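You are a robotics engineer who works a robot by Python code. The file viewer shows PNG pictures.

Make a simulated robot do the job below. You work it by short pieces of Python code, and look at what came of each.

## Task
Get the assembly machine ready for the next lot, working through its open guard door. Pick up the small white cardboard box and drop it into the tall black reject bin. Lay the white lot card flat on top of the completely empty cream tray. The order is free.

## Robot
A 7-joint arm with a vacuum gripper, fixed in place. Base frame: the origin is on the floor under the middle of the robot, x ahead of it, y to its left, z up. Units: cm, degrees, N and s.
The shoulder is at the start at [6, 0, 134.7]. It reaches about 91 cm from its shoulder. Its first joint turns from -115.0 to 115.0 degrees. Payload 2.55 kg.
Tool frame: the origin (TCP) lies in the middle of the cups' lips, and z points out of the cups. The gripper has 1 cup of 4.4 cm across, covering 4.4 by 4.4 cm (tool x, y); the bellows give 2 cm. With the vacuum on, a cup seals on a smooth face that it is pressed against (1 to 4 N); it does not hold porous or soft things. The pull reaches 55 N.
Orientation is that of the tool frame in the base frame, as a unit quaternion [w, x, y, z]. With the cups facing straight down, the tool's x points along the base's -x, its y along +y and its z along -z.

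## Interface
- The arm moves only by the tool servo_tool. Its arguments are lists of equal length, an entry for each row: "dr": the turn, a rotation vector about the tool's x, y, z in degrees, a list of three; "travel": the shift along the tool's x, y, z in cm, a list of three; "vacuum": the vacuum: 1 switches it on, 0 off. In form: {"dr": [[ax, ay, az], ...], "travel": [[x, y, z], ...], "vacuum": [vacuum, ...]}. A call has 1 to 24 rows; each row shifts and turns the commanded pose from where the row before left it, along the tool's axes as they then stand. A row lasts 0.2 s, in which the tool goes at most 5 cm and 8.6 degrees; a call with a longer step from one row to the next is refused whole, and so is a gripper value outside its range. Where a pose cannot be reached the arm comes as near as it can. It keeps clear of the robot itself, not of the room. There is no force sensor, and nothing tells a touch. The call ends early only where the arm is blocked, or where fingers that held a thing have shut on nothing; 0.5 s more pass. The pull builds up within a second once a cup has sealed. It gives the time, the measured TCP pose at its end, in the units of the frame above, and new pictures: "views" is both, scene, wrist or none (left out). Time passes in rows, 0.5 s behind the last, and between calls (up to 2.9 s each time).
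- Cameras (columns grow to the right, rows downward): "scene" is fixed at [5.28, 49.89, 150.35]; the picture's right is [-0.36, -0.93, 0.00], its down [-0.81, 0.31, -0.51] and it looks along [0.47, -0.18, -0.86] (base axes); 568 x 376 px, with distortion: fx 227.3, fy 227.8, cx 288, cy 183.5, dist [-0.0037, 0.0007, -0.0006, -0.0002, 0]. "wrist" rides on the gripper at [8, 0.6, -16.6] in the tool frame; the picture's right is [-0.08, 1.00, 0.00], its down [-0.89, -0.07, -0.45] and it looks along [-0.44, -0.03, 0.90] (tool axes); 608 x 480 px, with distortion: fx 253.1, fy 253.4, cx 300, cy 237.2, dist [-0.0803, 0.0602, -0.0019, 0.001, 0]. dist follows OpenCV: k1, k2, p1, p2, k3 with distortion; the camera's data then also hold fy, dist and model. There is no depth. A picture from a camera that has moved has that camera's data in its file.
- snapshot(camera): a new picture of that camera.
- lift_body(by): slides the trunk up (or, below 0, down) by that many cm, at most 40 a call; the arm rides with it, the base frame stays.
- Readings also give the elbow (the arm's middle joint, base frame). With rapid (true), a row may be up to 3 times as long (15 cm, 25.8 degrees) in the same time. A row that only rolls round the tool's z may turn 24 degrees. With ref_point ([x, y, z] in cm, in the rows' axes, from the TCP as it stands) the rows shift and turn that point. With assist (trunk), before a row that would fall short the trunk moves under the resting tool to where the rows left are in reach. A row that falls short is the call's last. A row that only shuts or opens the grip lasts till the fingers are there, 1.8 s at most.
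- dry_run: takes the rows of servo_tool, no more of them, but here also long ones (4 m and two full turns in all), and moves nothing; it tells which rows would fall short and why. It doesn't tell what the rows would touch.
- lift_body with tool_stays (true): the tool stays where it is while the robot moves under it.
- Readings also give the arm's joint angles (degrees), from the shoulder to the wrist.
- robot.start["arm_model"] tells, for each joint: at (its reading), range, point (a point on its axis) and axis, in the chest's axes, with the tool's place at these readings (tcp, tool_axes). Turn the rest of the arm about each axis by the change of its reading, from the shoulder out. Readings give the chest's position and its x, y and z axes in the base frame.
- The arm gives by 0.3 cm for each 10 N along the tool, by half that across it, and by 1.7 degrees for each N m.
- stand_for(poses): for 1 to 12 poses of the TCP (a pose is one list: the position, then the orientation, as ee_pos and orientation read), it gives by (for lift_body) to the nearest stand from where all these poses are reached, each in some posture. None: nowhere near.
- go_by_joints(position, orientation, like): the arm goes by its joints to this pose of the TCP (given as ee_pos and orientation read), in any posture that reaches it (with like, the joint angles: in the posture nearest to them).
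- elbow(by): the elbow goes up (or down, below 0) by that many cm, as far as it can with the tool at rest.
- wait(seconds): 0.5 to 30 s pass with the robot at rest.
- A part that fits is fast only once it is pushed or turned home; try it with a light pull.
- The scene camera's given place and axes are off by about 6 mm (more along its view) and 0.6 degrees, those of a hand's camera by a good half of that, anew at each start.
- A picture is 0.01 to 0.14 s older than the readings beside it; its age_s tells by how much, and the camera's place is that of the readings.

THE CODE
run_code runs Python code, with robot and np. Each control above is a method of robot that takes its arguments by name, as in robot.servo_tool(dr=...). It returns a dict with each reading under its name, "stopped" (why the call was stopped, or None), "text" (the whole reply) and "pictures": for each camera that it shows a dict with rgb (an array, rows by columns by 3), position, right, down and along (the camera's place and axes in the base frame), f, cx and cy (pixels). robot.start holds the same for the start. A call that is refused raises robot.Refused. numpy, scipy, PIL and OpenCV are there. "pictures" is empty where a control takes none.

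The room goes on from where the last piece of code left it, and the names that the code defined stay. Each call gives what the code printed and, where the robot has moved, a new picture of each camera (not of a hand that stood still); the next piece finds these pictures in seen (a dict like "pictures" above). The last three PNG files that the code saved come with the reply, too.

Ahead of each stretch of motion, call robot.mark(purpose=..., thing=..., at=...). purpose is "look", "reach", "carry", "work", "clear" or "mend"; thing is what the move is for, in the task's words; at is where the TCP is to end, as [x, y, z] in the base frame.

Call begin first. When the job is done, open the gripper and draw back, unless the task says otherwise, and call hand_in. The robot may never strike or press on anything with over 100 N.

Request:
begin()

```text
The code runs in /workdir/runs/start0.
time_s: 0.0
ee_pos: [18.12, 27.14, 123.12]
orientation: [-0.001, -0.001, 1.0, -0.001]
joint angles: [-65.6, -2.0, -2.2, 130.5, 0.0, 53.6, 65.6]
elbow: [6.48, 1.63, 166.25]
trunk travel left (down, up): [-89.9, 9.1]
chest position: [-0.2, 0.21, 134.64]
chest axes: [[1.0, -0.0004, 0.0004], [0.0004, 1.0, -0.0018], [-0.0004, 0.0018, 1.0]]
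at 0 s; pictures: scene, wrist
```

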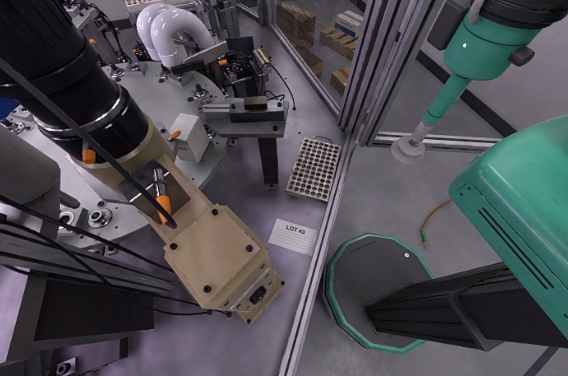

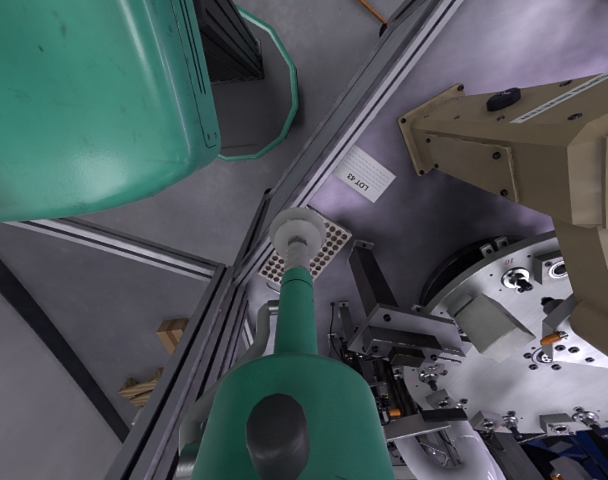

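```python
from PIL import Image
import cv2
print(robot.start.keys())
print(robot.start['arm_model'])
P=robot.start['pictures']
for k,v in P.items():
    print(k,{a:b for a,b in v.items() if a!='rgb'})
    im=Image.fromarray(v['rgb']); im.resize((im.width*3,im.height*3),Image.LANCZOS).save(k+'0.png')
```

```text
dict_keys(['stopped', 'text', 'time_s', 'ee_pos', 'orientation', 'joint angles', 'elbow', 'trunk travel left (down, up)', 'chest position', 'chest axes', 'pictures', 'arm_model'])
{'at': [-65.6, -1.97, -2.23, 130.55, 0.02, 53.61, 65.6], 'range': [[-112.0, 112.0], [-18.0, 155.0], [-26.0, 95.0], [2.0, 147.0], [-164.0, 164.0], [-115.0, 55.0], [-172.0, 172.0]], 'point': [[6.05, -0.23, -9.98], [6.05, -0.25, 0.02], [5.83, -0.76, 15.7], [6.84, 1.41, 31.61], [11.08, 10.77, 28.5], [18.23, 26.56, 15.78], [18.23, 26.58, 8.78]], 'axis': [[-0.0004, 0.0018, -1.0], [-0.9107, 0.4131, 0.0011], [-0.9107, 0.4131, 0.0011], [-0.9107, 0.4131, 0.0011], [0.3325, 0.7346, -0.5915], [-0.9106, 0.4133, 0.0014], [-0.0004, 0.0026, -1.0]], 'slides': [False, False, False, False, False, False, False], 'tcp': [18.22, 26.64, -11.52], 'tool_axes': [[-1.0, 0.0003, 0.0004], [0.0003, 1.0, 0.0026], [-0.0004, 0.0026, -1.0]]}
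scene {'position': array([  5.28,  49.89, 150.35]), 'right': array([-0.3565, -0.9343,  0.    ]), 'down': array([-0.8061,  0.3076, -0.5055]), 'along': array([ 0.4723, -0.1802, -0.8628]), 'f': 227.3, 'cx': 288.0, 'cy': 183.5, 'fy': 227.8, 'dist': array([-0.0037,  0.0007, -0.0006, -0.0002,  0.    ]), 'model': 'radial', 'age_s': 0.084}
wrist {'position': array([ 10.18,  27.76, 139.69]), 'right': array([ 8.120e-02,  9.967e-01, -4.000e-04]), 'down': array([ 0.8916, -0.0725,  0.447 ]), 'along': array([ 0.4454, -0.0366, -0.8946]), 'f': 253.1, 'cx': 300.0, 'cy': 237.2, 'fy': 253.4, 'dist': array([-0.0803,  0.0602, -0.0019,  0.001 ,  0.    ]), 'model': 'radial', 'age_s': 0.03}
at 0 s; pictures: scene0.png, wrist0.png
```

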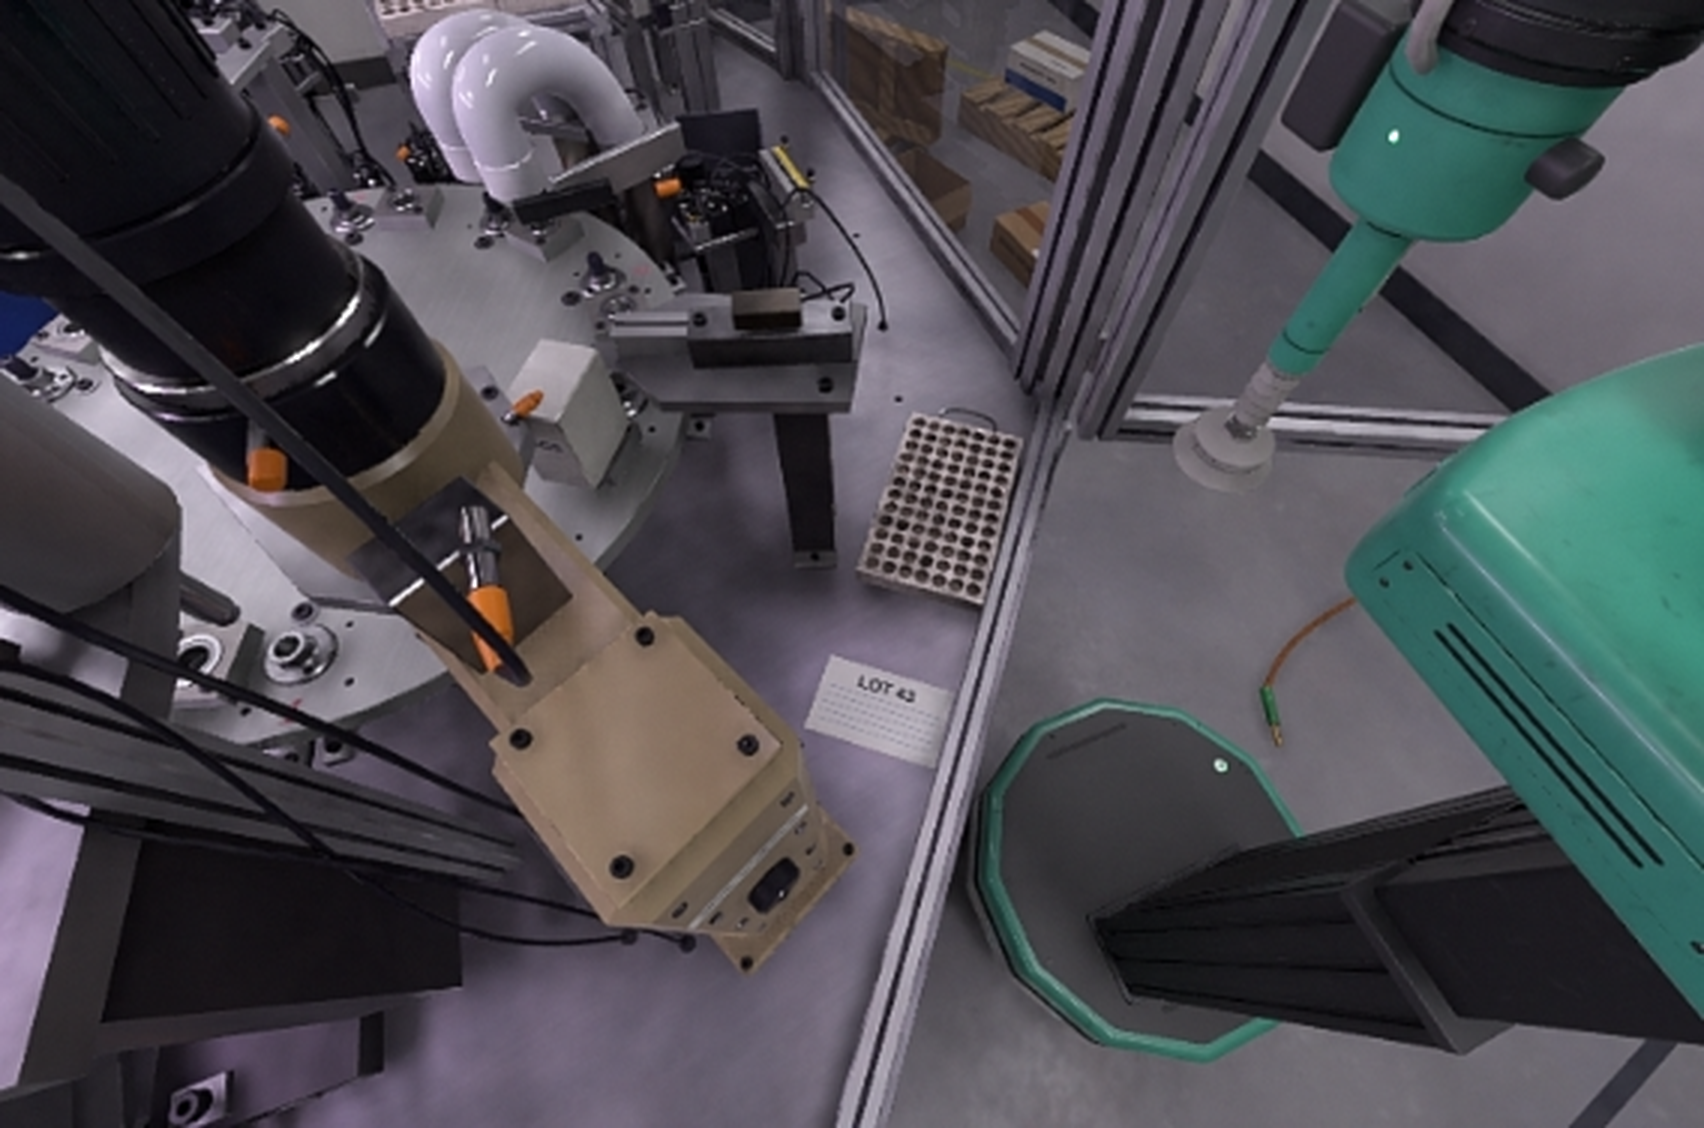

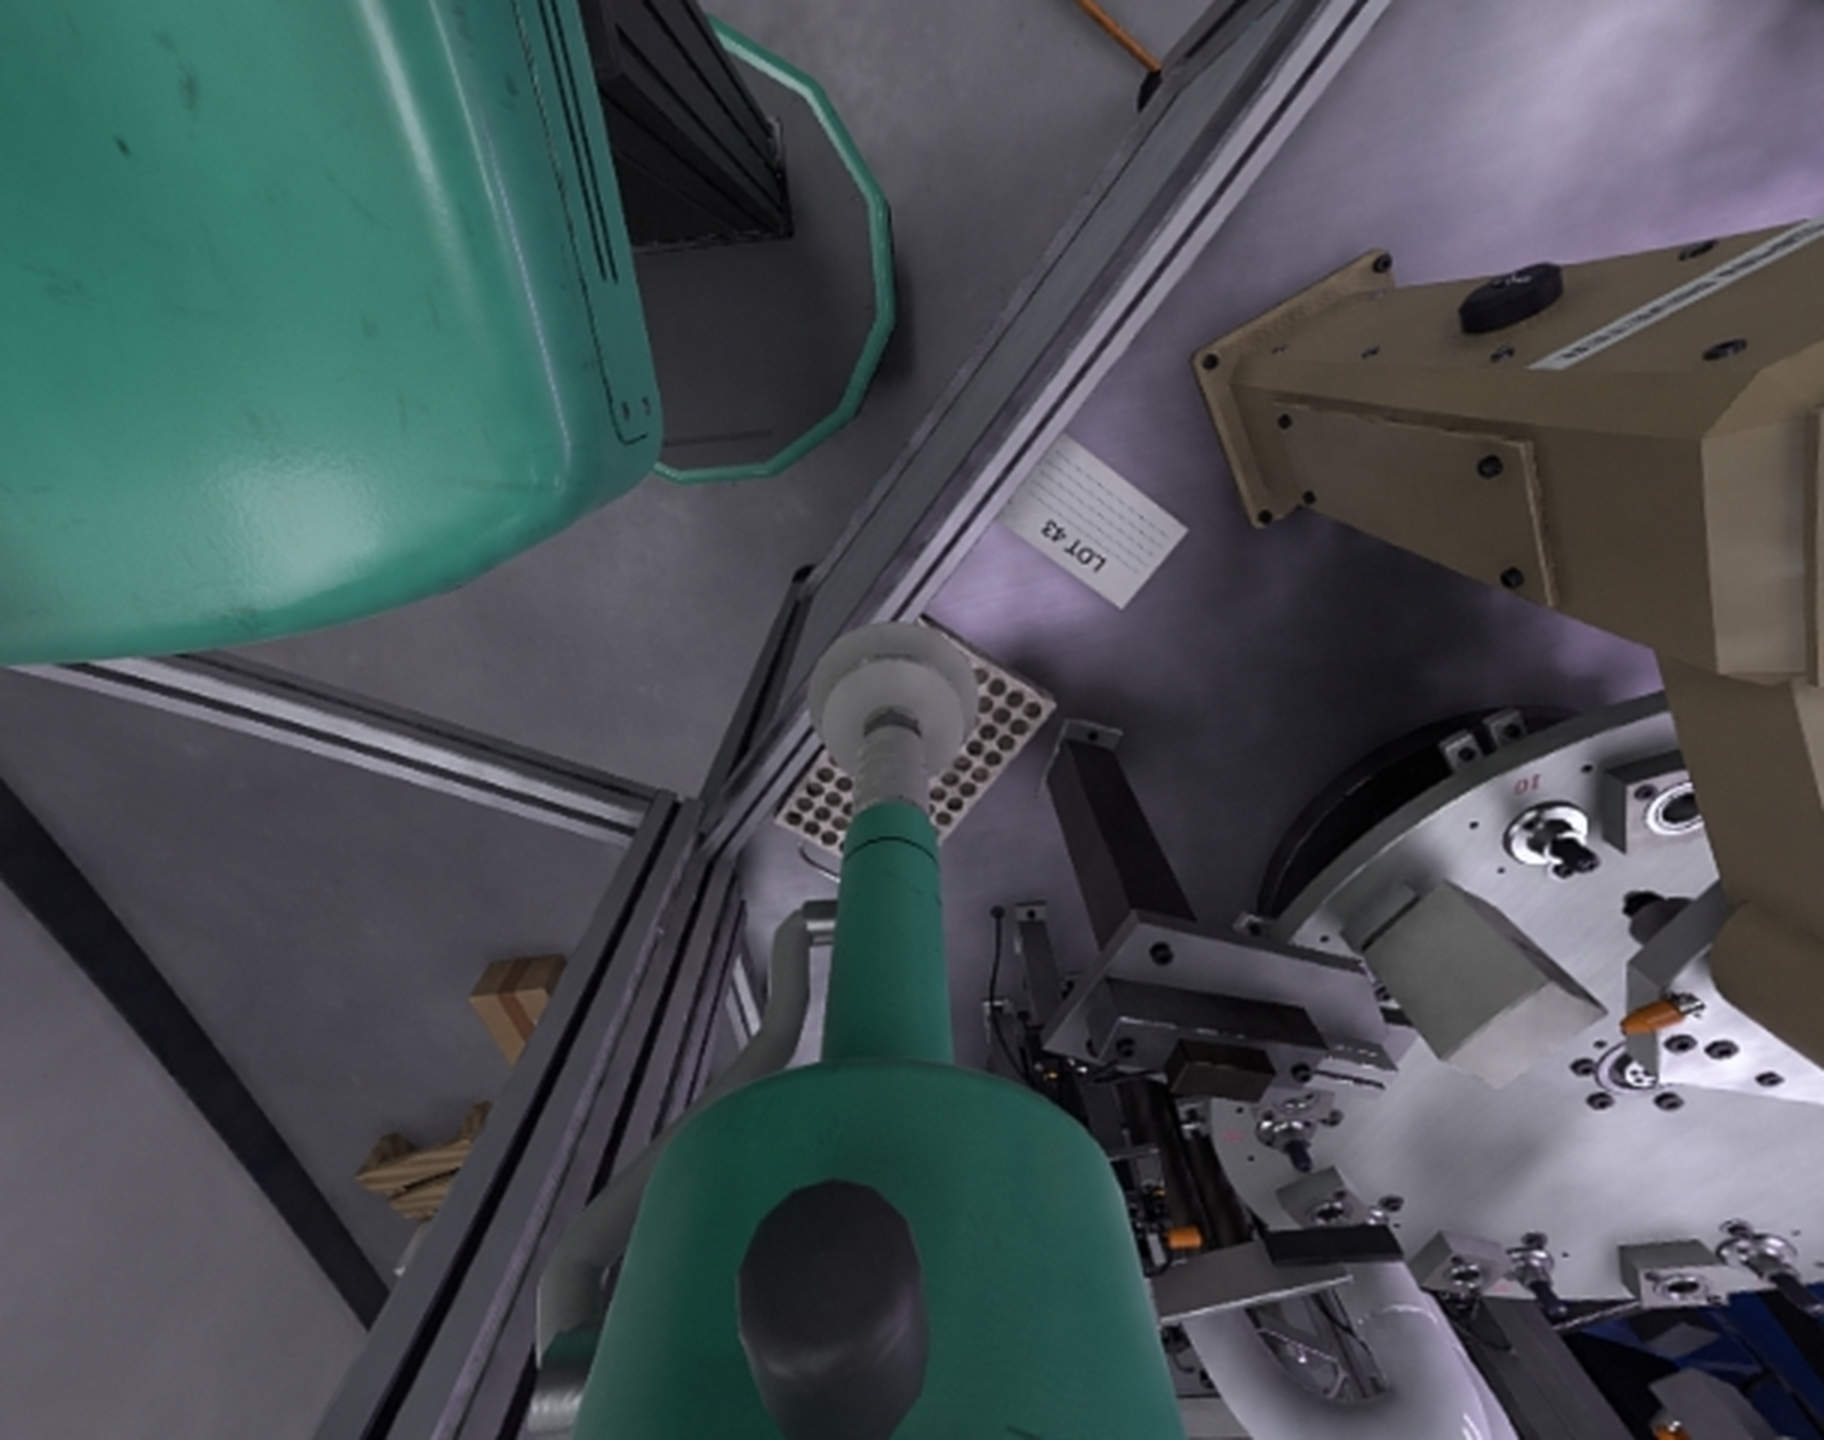

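```python
from scipy.spatial.transform import Rotation as R
def K(c): return np.array([[c['f'],0,c['cx']],[0,c.get('fy',c['f']),c['cy']],[0,0,1.]])
def Rm(c): return np.array([c['right'],c['down'],c['along']])
def ray(c,u,v):
    p=cv2.undistortPointsIter(np.array([[[u,v]]],float),K(c),np.array(c['dist'],float),None,None,(3,100,1e-9))[0,0]
    d=Rm(c).T@np.array([p[0],p[1],1.]); return np.array(c['position'],float),d/np.linalg.norm(d)
def proj(c,X):
    X=np.atleast_2d(np.array(X,float)); Xc=(X-c['position'])@Rm(c).T
    return cv2.projectPoints(Xc,np.zeros(3),np.zeros(3),K(c),np.array(c['dist'],float))[0][:,0]
def tri(*obs):
    A=np.zeros((3,3));b=np.zeros(3);rs=[]
    for c,u,v in obs:
        o,d=ray(c,u,v);M=np.eye(3)-np.outer(d,d);A+=M;b+=M@o;rs.append((o,M))
    X=np.linalg.solve(A,b);return X.round(2),[round(float(np.linalg.norm(M@(X-o))),2) for o,M in rs]
def onz(c,u,v,z):
    o,d=ray(c,u,v);return (o+d*(z-o[2])/d[2]).round(2)
def crop(c,x0,y0,x1,y1,s,name,gam=1.0,grid=True):
    from PIL import ImageDraw
    a=c['rgb'][y0:y1,x0:x1].astype(float)/255
    a=(a**gam*255).astype(np.uint8)
    im=Image.fromarray(a).resize(((x1-x0)*s,(y1-y0)*s),Image.BICUBIC)
    if grid:
        d=ImageDraw.Draw(im); st=10 if s>=6 else 20
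        for x in range((x0//st+1)*st,x1,st):
            X=(x-x0+.5)*s; d.line([(X,0),(X,10)],fill='yellow'); d.text((X+2,10),str(x),fill='yellow')
            for y in range((y0//st+1)*st,y1,st):
                Y=(y-y0+.5)*s; d.ellipse([X-1,Y-1,X+1,Y+1],fill='yellow')
        for y in range((y0//st+1)*st,y1,st):
            Y=(y-y0+.5)*s; d.line([(0,Y),(10,Y)],fill='yellow'); d.text((12,Y-5),str(y),fill='yellow')
    im.save(name)
S0=P['scene'];W0=P['wrist']
crop(S0,260,120,370,270,9,'a.png')
crop(S0,0,200,260,376,6,'b.png',0.6)
crop(S0,140,70,310,200,9,'c.png',0.8)
```

```text
at 0 s; pictures: a.png, b.png, c.png
```

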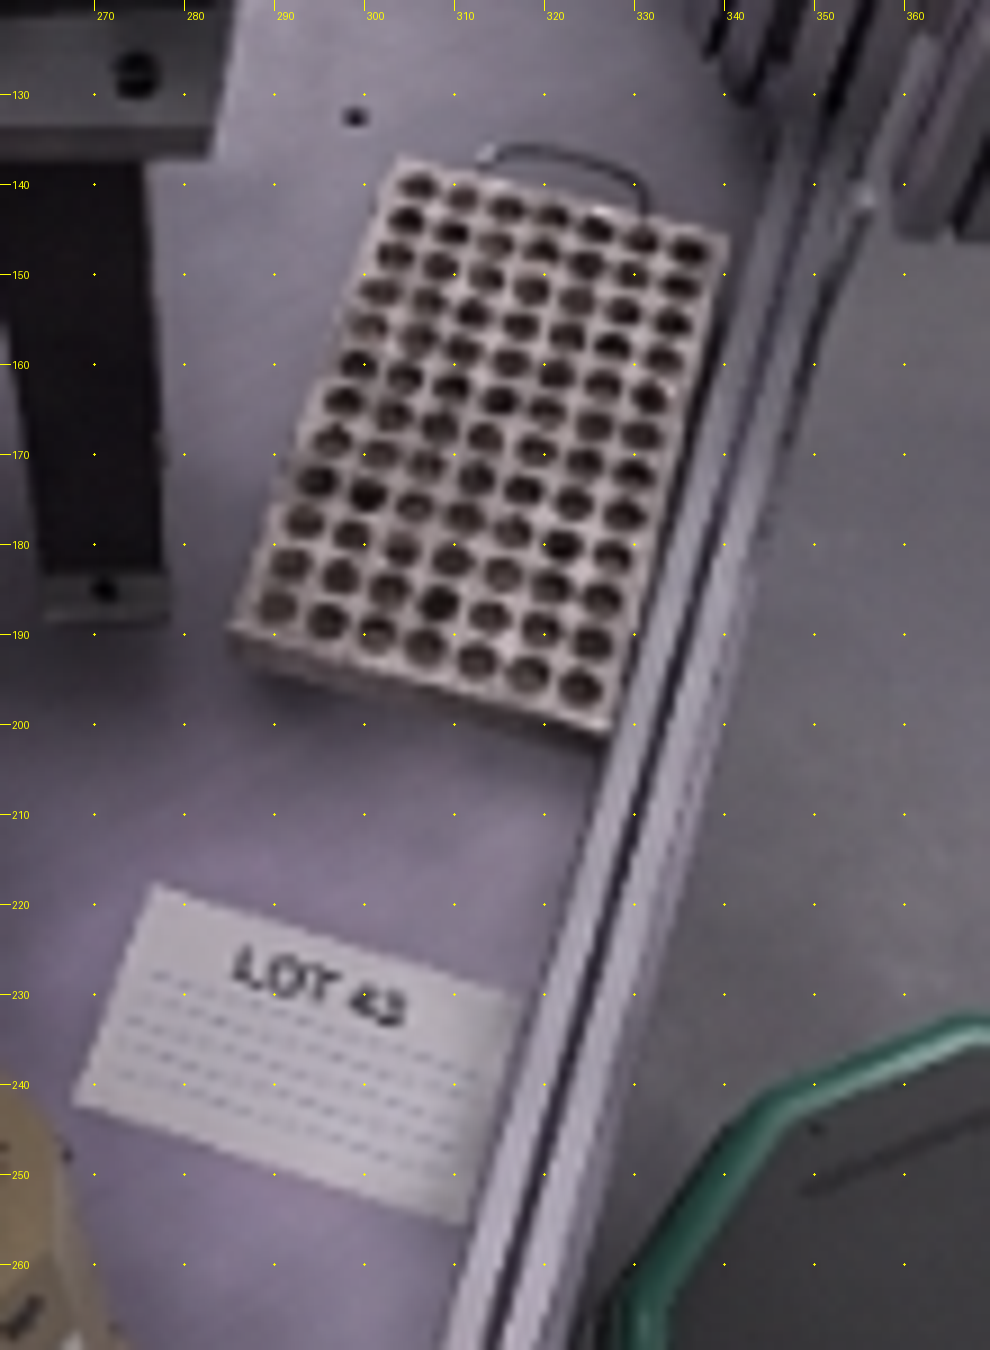

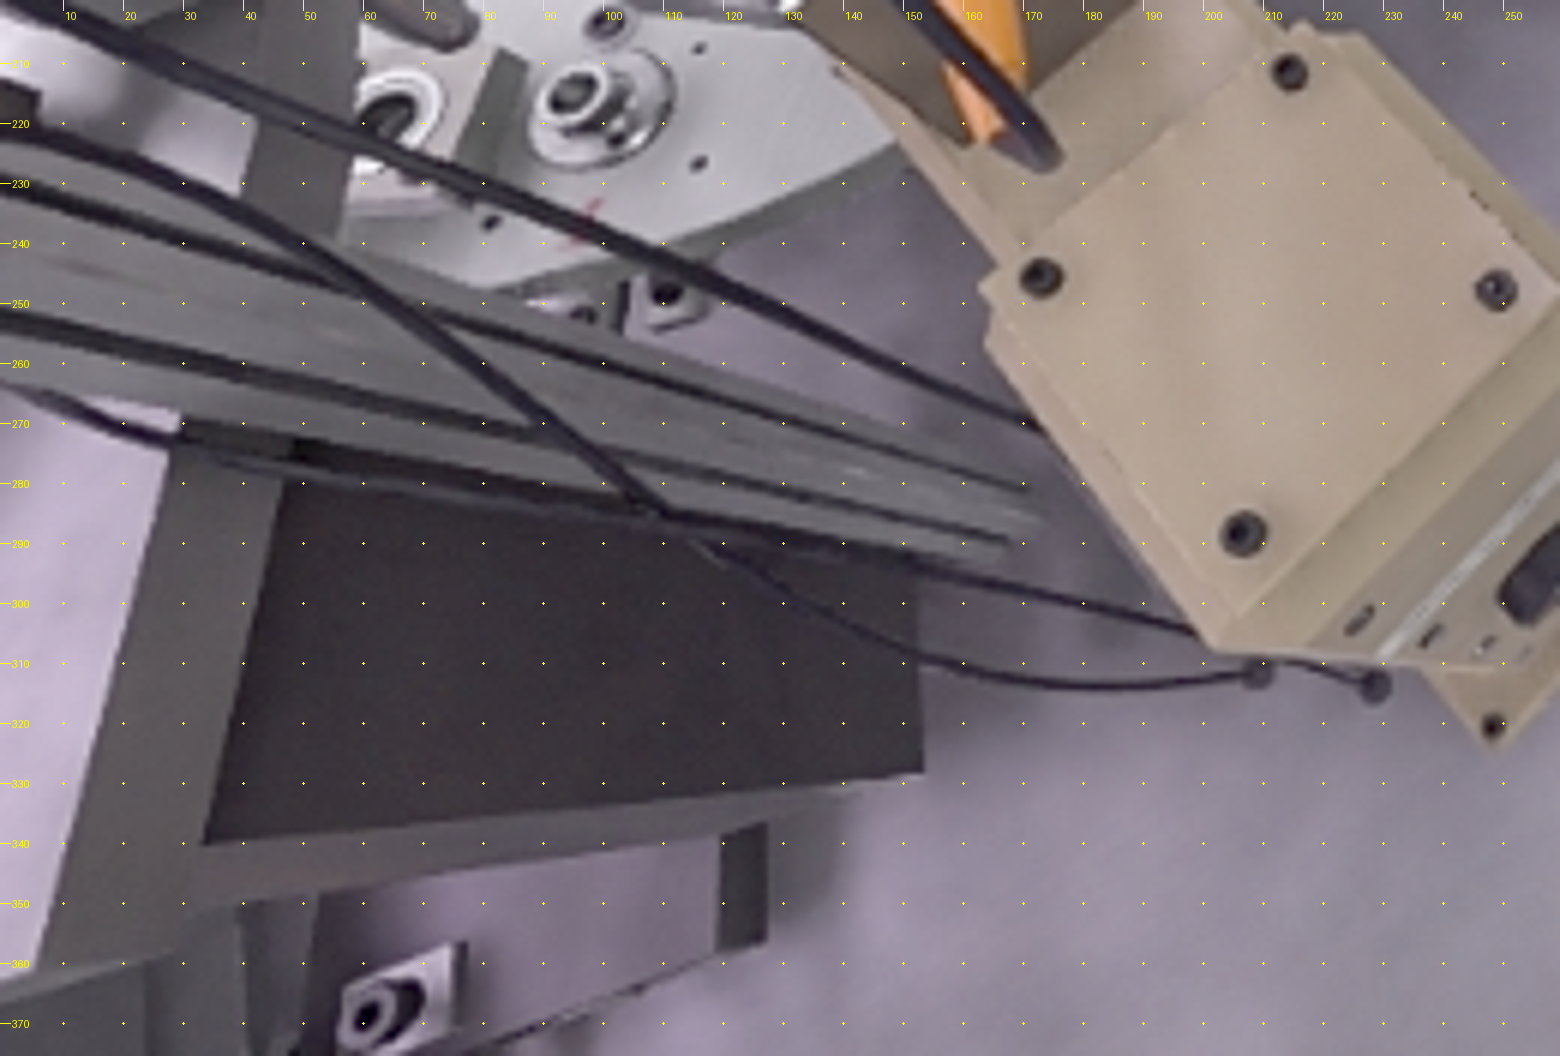

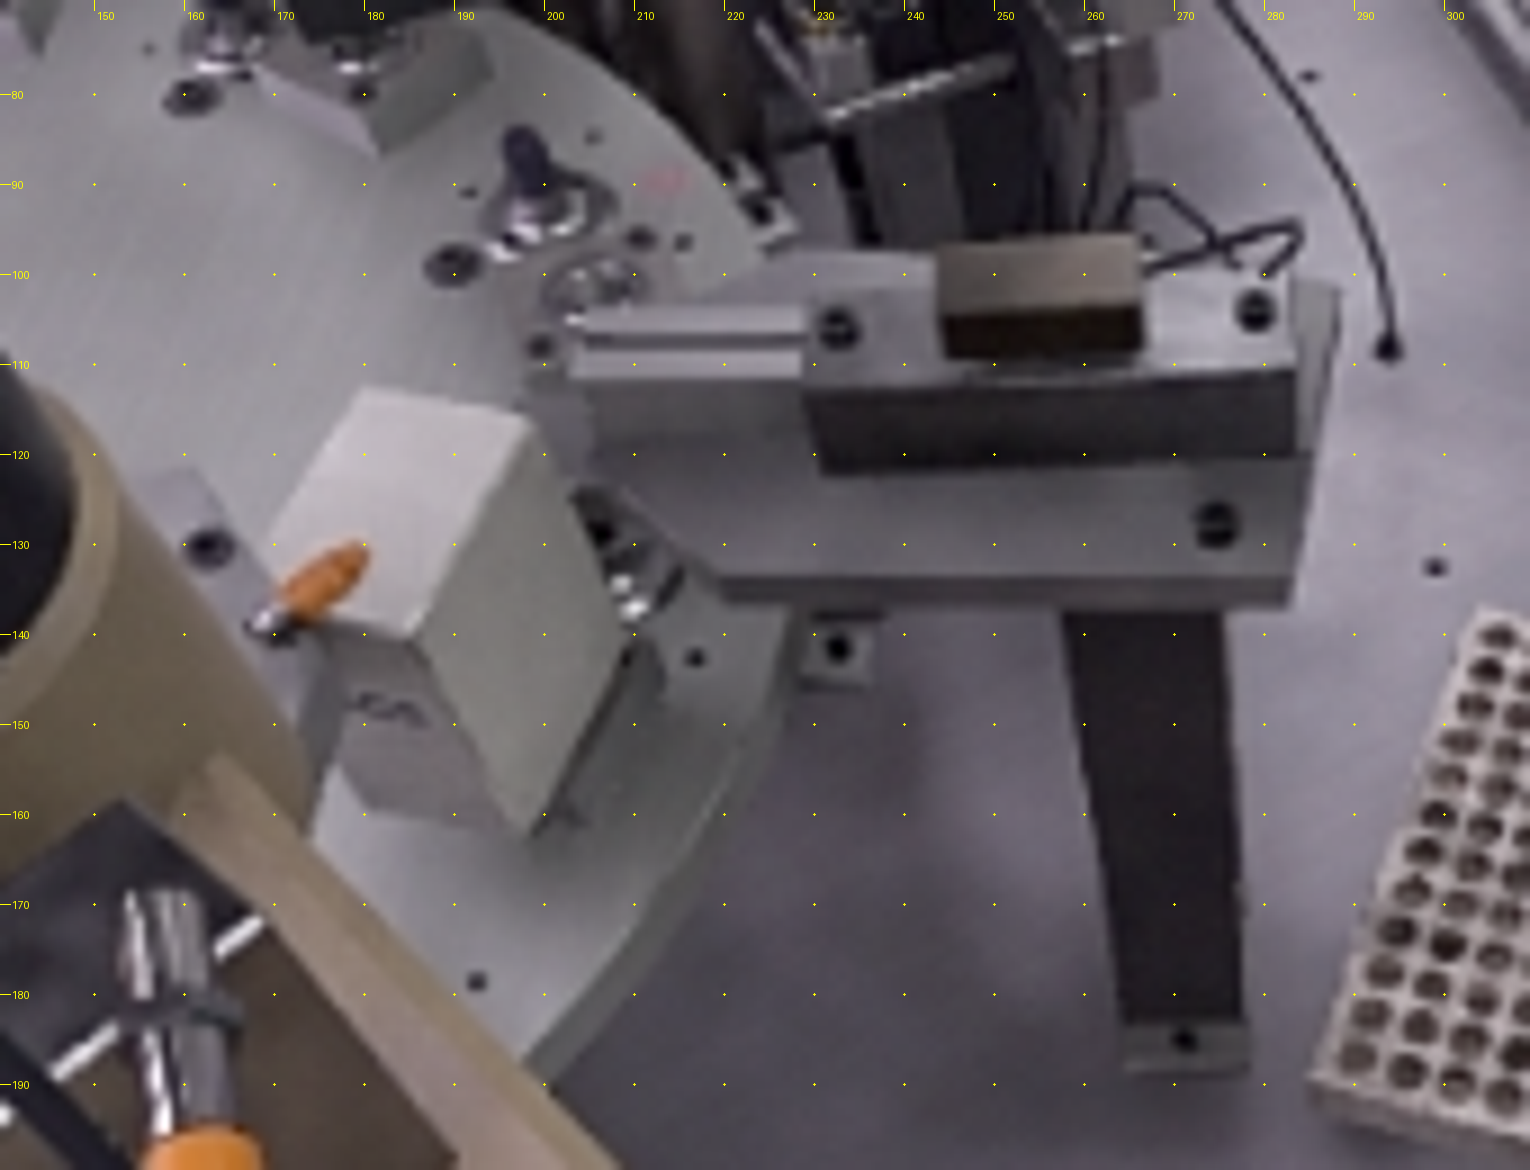

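```python
crop(W0,240,120,420,310,7,'a.png',0.8)
crop(W0,320,220,608,480,6,'b.png',0.6)
crop(S0,100,0,330,120,7,'c.png',0.6)
```

```text
at 0 s; pictures: a.png, b.png, c.png
```

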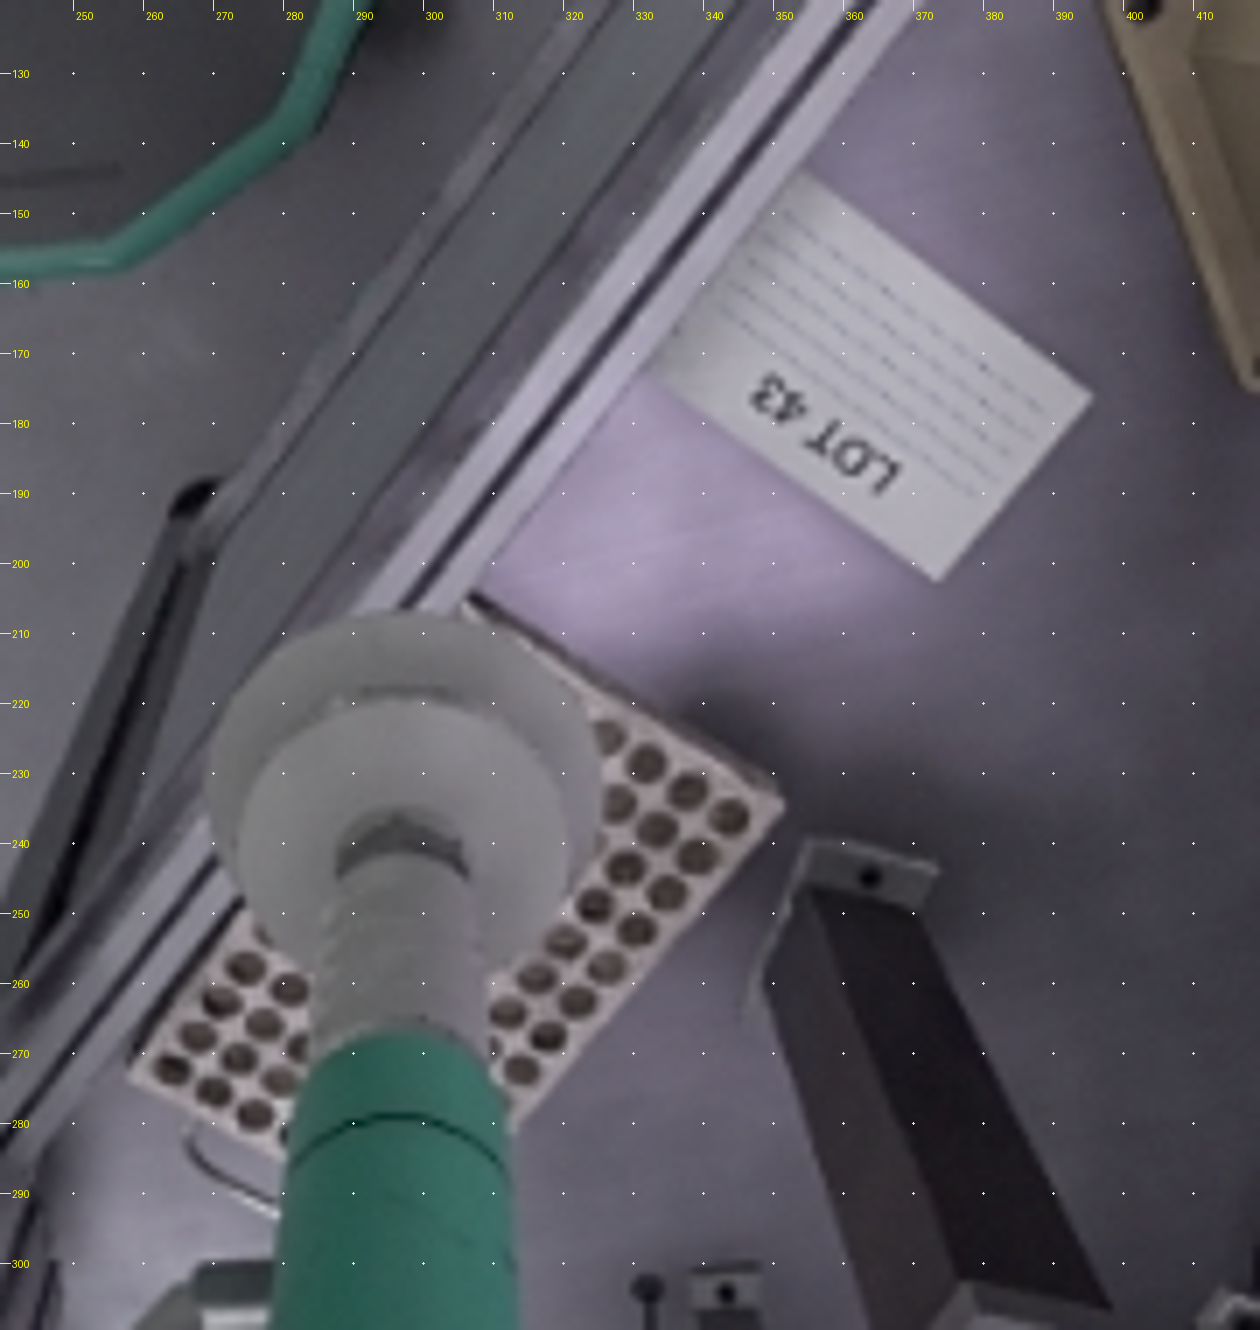

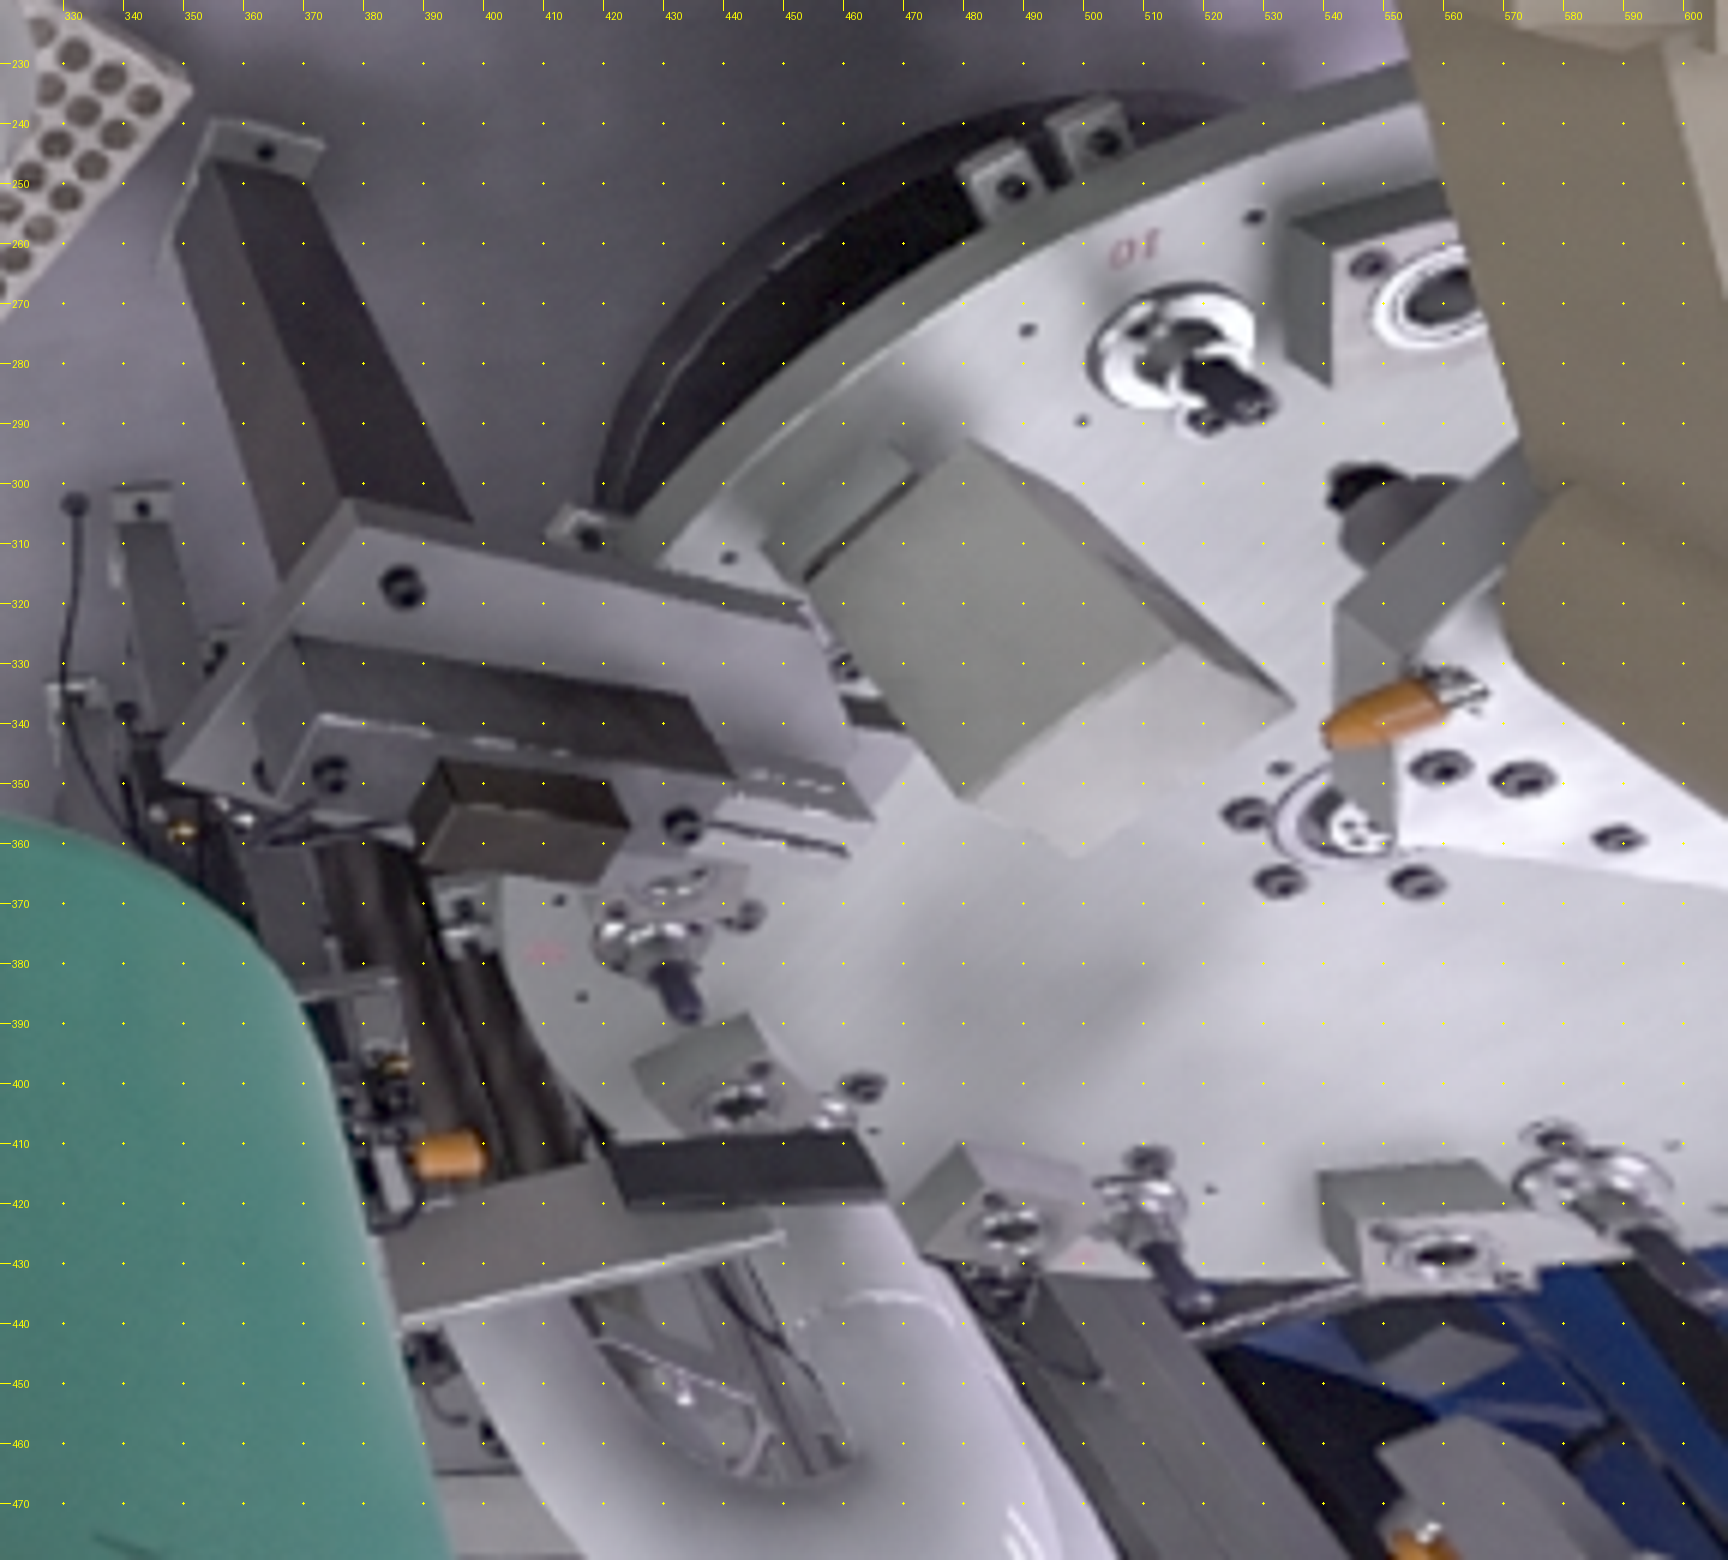

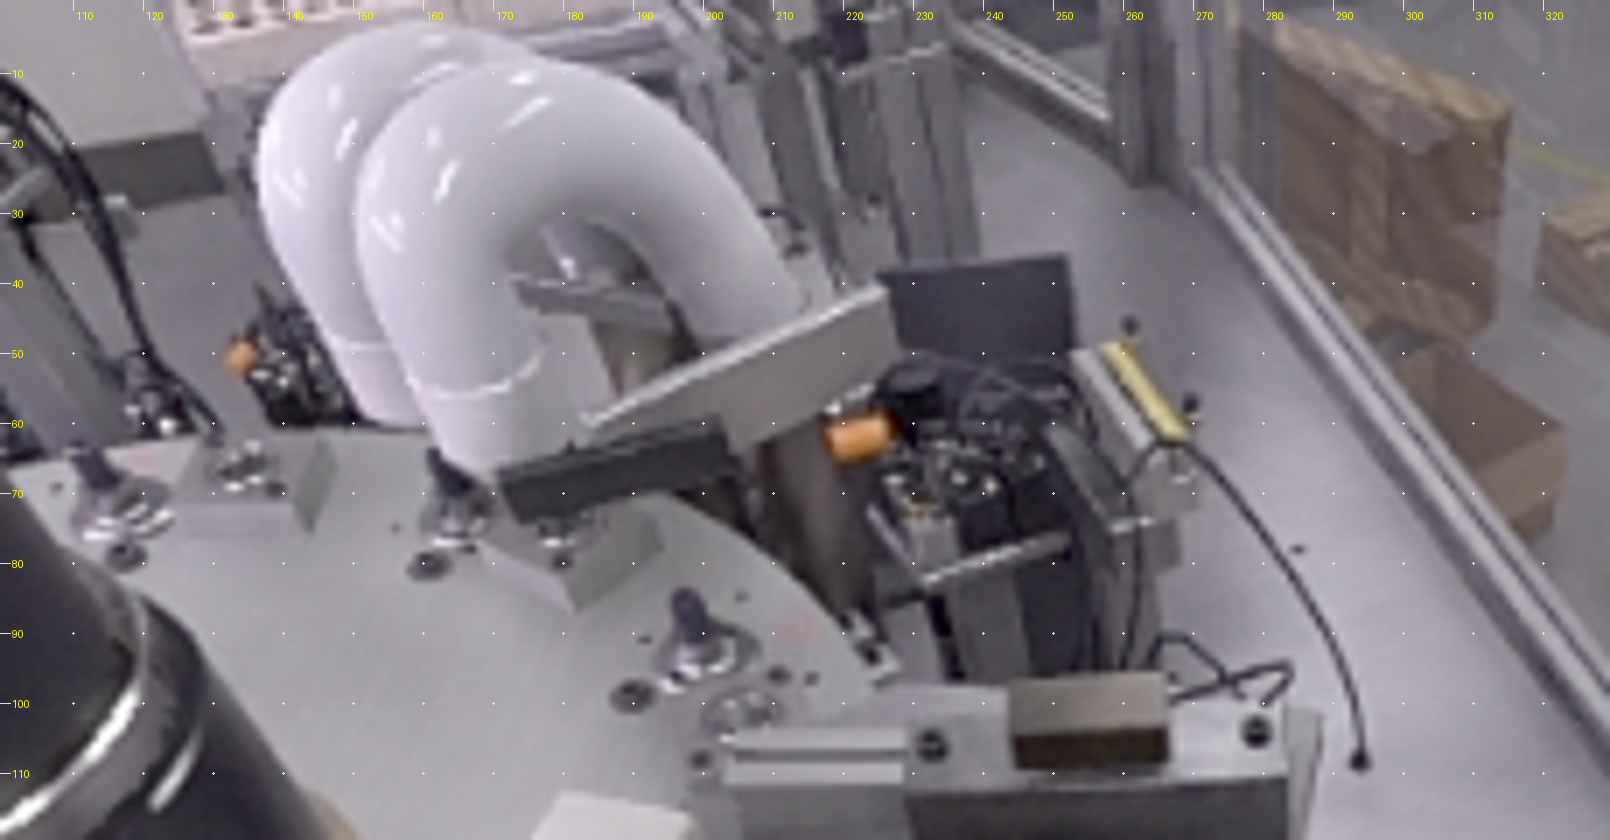

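```python
pts={
'card TL':((276.5,217.5),(373.4,202.8)),
'card BL':((267.6,242),(395.8,176.3)),
'tray nearL':((285,189.3),(351.6,234.5)),
'tray farR':((340.3,145.8),(257.8,273.5)),
'post bolt':((271,185),(363.8,244.8)),
'plate bolt':((274.6,127.8),(386.4,317.3)),
'blk bolt R':((279,104),(374.4,348.7)),
'blk bolt L':((232.6,106),(433.3,357)),
'box top near R':((185,140.3),(516,327.5)),
'box top far R':((198.3,116),(479.5,352.8)),
'box top far L':((180,112.5),(498.5,362.5)),
'box bot near R':((198,162.5),(480.5,292.5)),
'orange tip':((180,131),(540,341.5)),
'cable end':((293.6,108.2),(332,303.5)),
'press foot bolt':((282.5,283),(403.3,120)),
'press foot bolt2':((248.3,320.3),(460.8,87.5)),
'orange2':((222,62),(394.5,412.5)),
'dark bar':((171,66.5),(467,419)),
'plate top':((182.5,60),(450,425.5)),
'pin':((197.5,84.5),(434,388.5)),
'dial hole':((192.4,178.6),(490.6,274.4)),
'dial hole2':((216.7,142.6),(441,312.4)),
}
for k,(a,b) in pts.items(): print(k,tri((S0,*a),(W0,*b)))
print(proj(S0,robot.start['ee_pos']),proj(W0,robot.start['ee_pos']))
```

```text
card TL (array([31.42, 43.6 , 82.71]), [0.5, 0.5])
card BL (array([25.43, 48.67, 82.02]), [0.3, 0.3])
tray nearL (array([38.4 , 38.02, 85.24]), [0.73, 0.73])
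tray farR (array([46.51, 14.15, 87.43]), [0.88, 0.88])
post bolt (array([42.6 , 41.54, 83.31]), [0.77, 0.77])
plate bolt (array([ 41.63,  39.22, 109.99]), [0.98, 0.98])
blk bolt R (array([ 45.38,  36.71, 113.03]), [1.1, 1.1])
blk bolt L (array([ 49.2 ,  46.98, 112.47]), [1.14, 1.14])
box top near R (array([ 43.67,  59.14, 111.76]), [0.84, 0.84])
box top far R (array([ 49.78,  55.19, 111.69]), [1.09, 1.09])
box top far L (array([ 52.59,  59.06, 111.61]), [1.09, 1.09])
box bot near R (array([ 43.66,  59.12, 103.38]), [0.92, 0.92])
orange tip (array([ 42.2 ,  58.77, 115.72]), [0.99, 0.99])
cable end (array([ 43.48,  31.78, 108.35]), [4.15, 4.15])
press foot bolt (array([13.14, 48.48, 84.1 ]), [0.02, 0.02])
press foot bolt2 (array([ 8.2 , 59.63, 82.93]), [0.07, 0.07])
orange2 (array([ 76.63,  44.91, 106.77]), [1.32, 1.32])
dark bar (array([ 74.4 ,  59.47, 109.79]), [1.42, 1.42])
plate top (array([ 75.96,  55.9 , 110.14]), [1.34, 1.34])
pin (array([ 70.69,  54.09, 105.14]), [1.35, 1.35])
dial hole (array([ 41.09,  61.68, 101.29]), [0.81, 0.81])
dial hole2 (array([ 49.66,  53.54, 101.86]), [1.01, 1.01])
[[400.50814619 159.2353436 ]] [[300.45997199 233.30504191]]
at 0 s; pictures: none, as the robot has not moved
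```

```python
for nm,uv in {'binTL':(225,38.5),'binTR':(252,36),'binR':(253.5,50)}.items():
    print(nm,[onz(S0,*uv,z) for z in (83,95,100,105,110)])
for uv in [(214.5,211.5),(249,247.7),(206.7,288.3),(173,245.7)]:
    print([onz(S0,*uv,z) for z in (115,120,125,130)])
print('card',[onz(S0,*uv,83) for uv in [(276.5,217.5),(267.6,242),(311.5,255.7),(317.5,230.3)]])
print('cardW',[onz(W0,*uv,83) for uv in [(373.4,202.8),(395.8,176.3),(355,144),(331,173.5)]])
print('rail',[onz(W0,*uv,87) for uv in [(369,120),(306,205),(240,287)]],[onz(S0,*uv,87) for uv in [(309,268),(345,137)]])
AM=robot.start['arm_model']
def fk(q,chest=None,full=False):
    pts=np.array(AM['point'],float);ax=np.array(AM['axis'],float);tcp=np.array(AM['tcp'],float);T=np.array(AM['tool_axes'],float).T
    for i in range(7):
        r=R.from_rotvec(ax[i]/np.linalg.norm(ax[i])*np.radians(q[i]-AM['at'][i])).as_matrix();p=pts[i].copy()
        pts[i+1:]=(pts[i+1:]-p)@r.T+p;ax[i+1:]=ax[i+1:]@r.T;tcp=r@(tcp-p)+p;T=r@T
    c=np.array(robot.start['chest position'] if chest is None else chest);C=np.array(robot.start['chest axes']).T
    return (pts@C.T+c,C@tcp+c,C@T)
print(fk(AM['at']))
crop(S0,330,0,568,200,7,'a.png',0.7)
crop(W0,380,0,608,260,6,'b.png',0.7)
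crop(W0,0,200,280,480,5,'c.png',0.6)
```

```text
binTL [array([140.29,  35.32,  83.  ]), array([116.24,  37.92,  95.  ]), array([106.21,  39.  , 100.  ]), array([ 96.19,  40.08, 105.  ]), array([ 86.17,  41.16, 110.  ])]
binTR [array([137.47,  20.78,  83.  ]), array([113.92,  25.96,  95.  ]), array([104.1 ,  28.13, 100.  ]), array([ 94.29,  30.29, 105.  ]), array([ 84.48,  32.45, 110.  ])]
binR [array([124.03,  23.89,  83.  ]), array([102.87,  28.52,  95.  ]), array([ 94.06,  30.45, 100.  ]), array([ 85.24,  32.38, 105.  ]), array([ 76.42,  34.31, 110.  ])]
[array([ 23.95,  56.  , 115.  ]), array([ 21.31,  55.14, 120.  ]), array([ 18.67,  54.27, 125.  ]), array([ 16.03,  53.41, 130.  ])]
[array([ 16.04,  52.24, 115.  ]), array([ 14.52,  51.91, 120.  ]), array([ 13.  ,  51.58, 125.  ]), array([ 11.48,  51.25, 130.  ])]
[array([ 12.65,  59.45, 115.  ]), array([ 11.61,  58.09, 120.  ]), array([ 10.56,  56.74, 125.  ]), array([  9.52,  55.39, 130.  ])]
[array([ 20.55,  63.21, 115.  ]), array([ 18.39,  61.33, 120.  ]), array([ 16.23,  59.44, 125.  ]), array([ 14.07,  57.56, 130.  ])]
card [array([31.84, 43.65, 83.  ]), array([25.44, 48.72, 83.  ]), array([17.11, 38.09, 83.  ]), array([23.41, 33.29, 83.  ])]
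cardW [array([30.79, 43.43, 83.  ]), array([24.87, 48.26, 83.  ]), array([17.23, 38.94, 83.  ]), array([23.14, 33.63, 83.  ])]
rail [array([12.53, 40.8 , 87.  ]), array([28.67, 27.55, 87.  ]), array([49.6 ,  8.84, 87.  ])] [array([13.72, 40.7 , 87.  ]), array([50.93, 10.08, 87.  ])]
(array([[ 5.85390000e+00, -4.03840000e-02,  1.24662834e+02],
       [ 5.84989200e+00, -4.23840000e-02,  1.34662870e+02],
       [ 5.62341600e+00, -5.24072000e-01,  1.50343700e+02],
       [ 6.62792000e+00,  1.67416200e+00,  1.66250198e+02],
       [ 1.08729080e+01,  1.10268680e+01,  1.63125046e+02],
       [ 1.80343120e+01,  2.67911120e+01,  1.50379484e+02],
       [ 1.80371200e+01,  2.67985120e+01,  1.43379448e+02]]), array([ 18.035264,  26.821976, 123.079336]), array([[-1.00000004e+00,  6.98960000e-04,  1.04000000e-06],
       [ 7.00720000e-04,  1.00000456e+00,  8.00160000e-04],
       [-5.40000000e-07,  8.00120000e-04, -1.00000484e+00]]))
at 0 s; pictures: a.png, b.png, c.png
```

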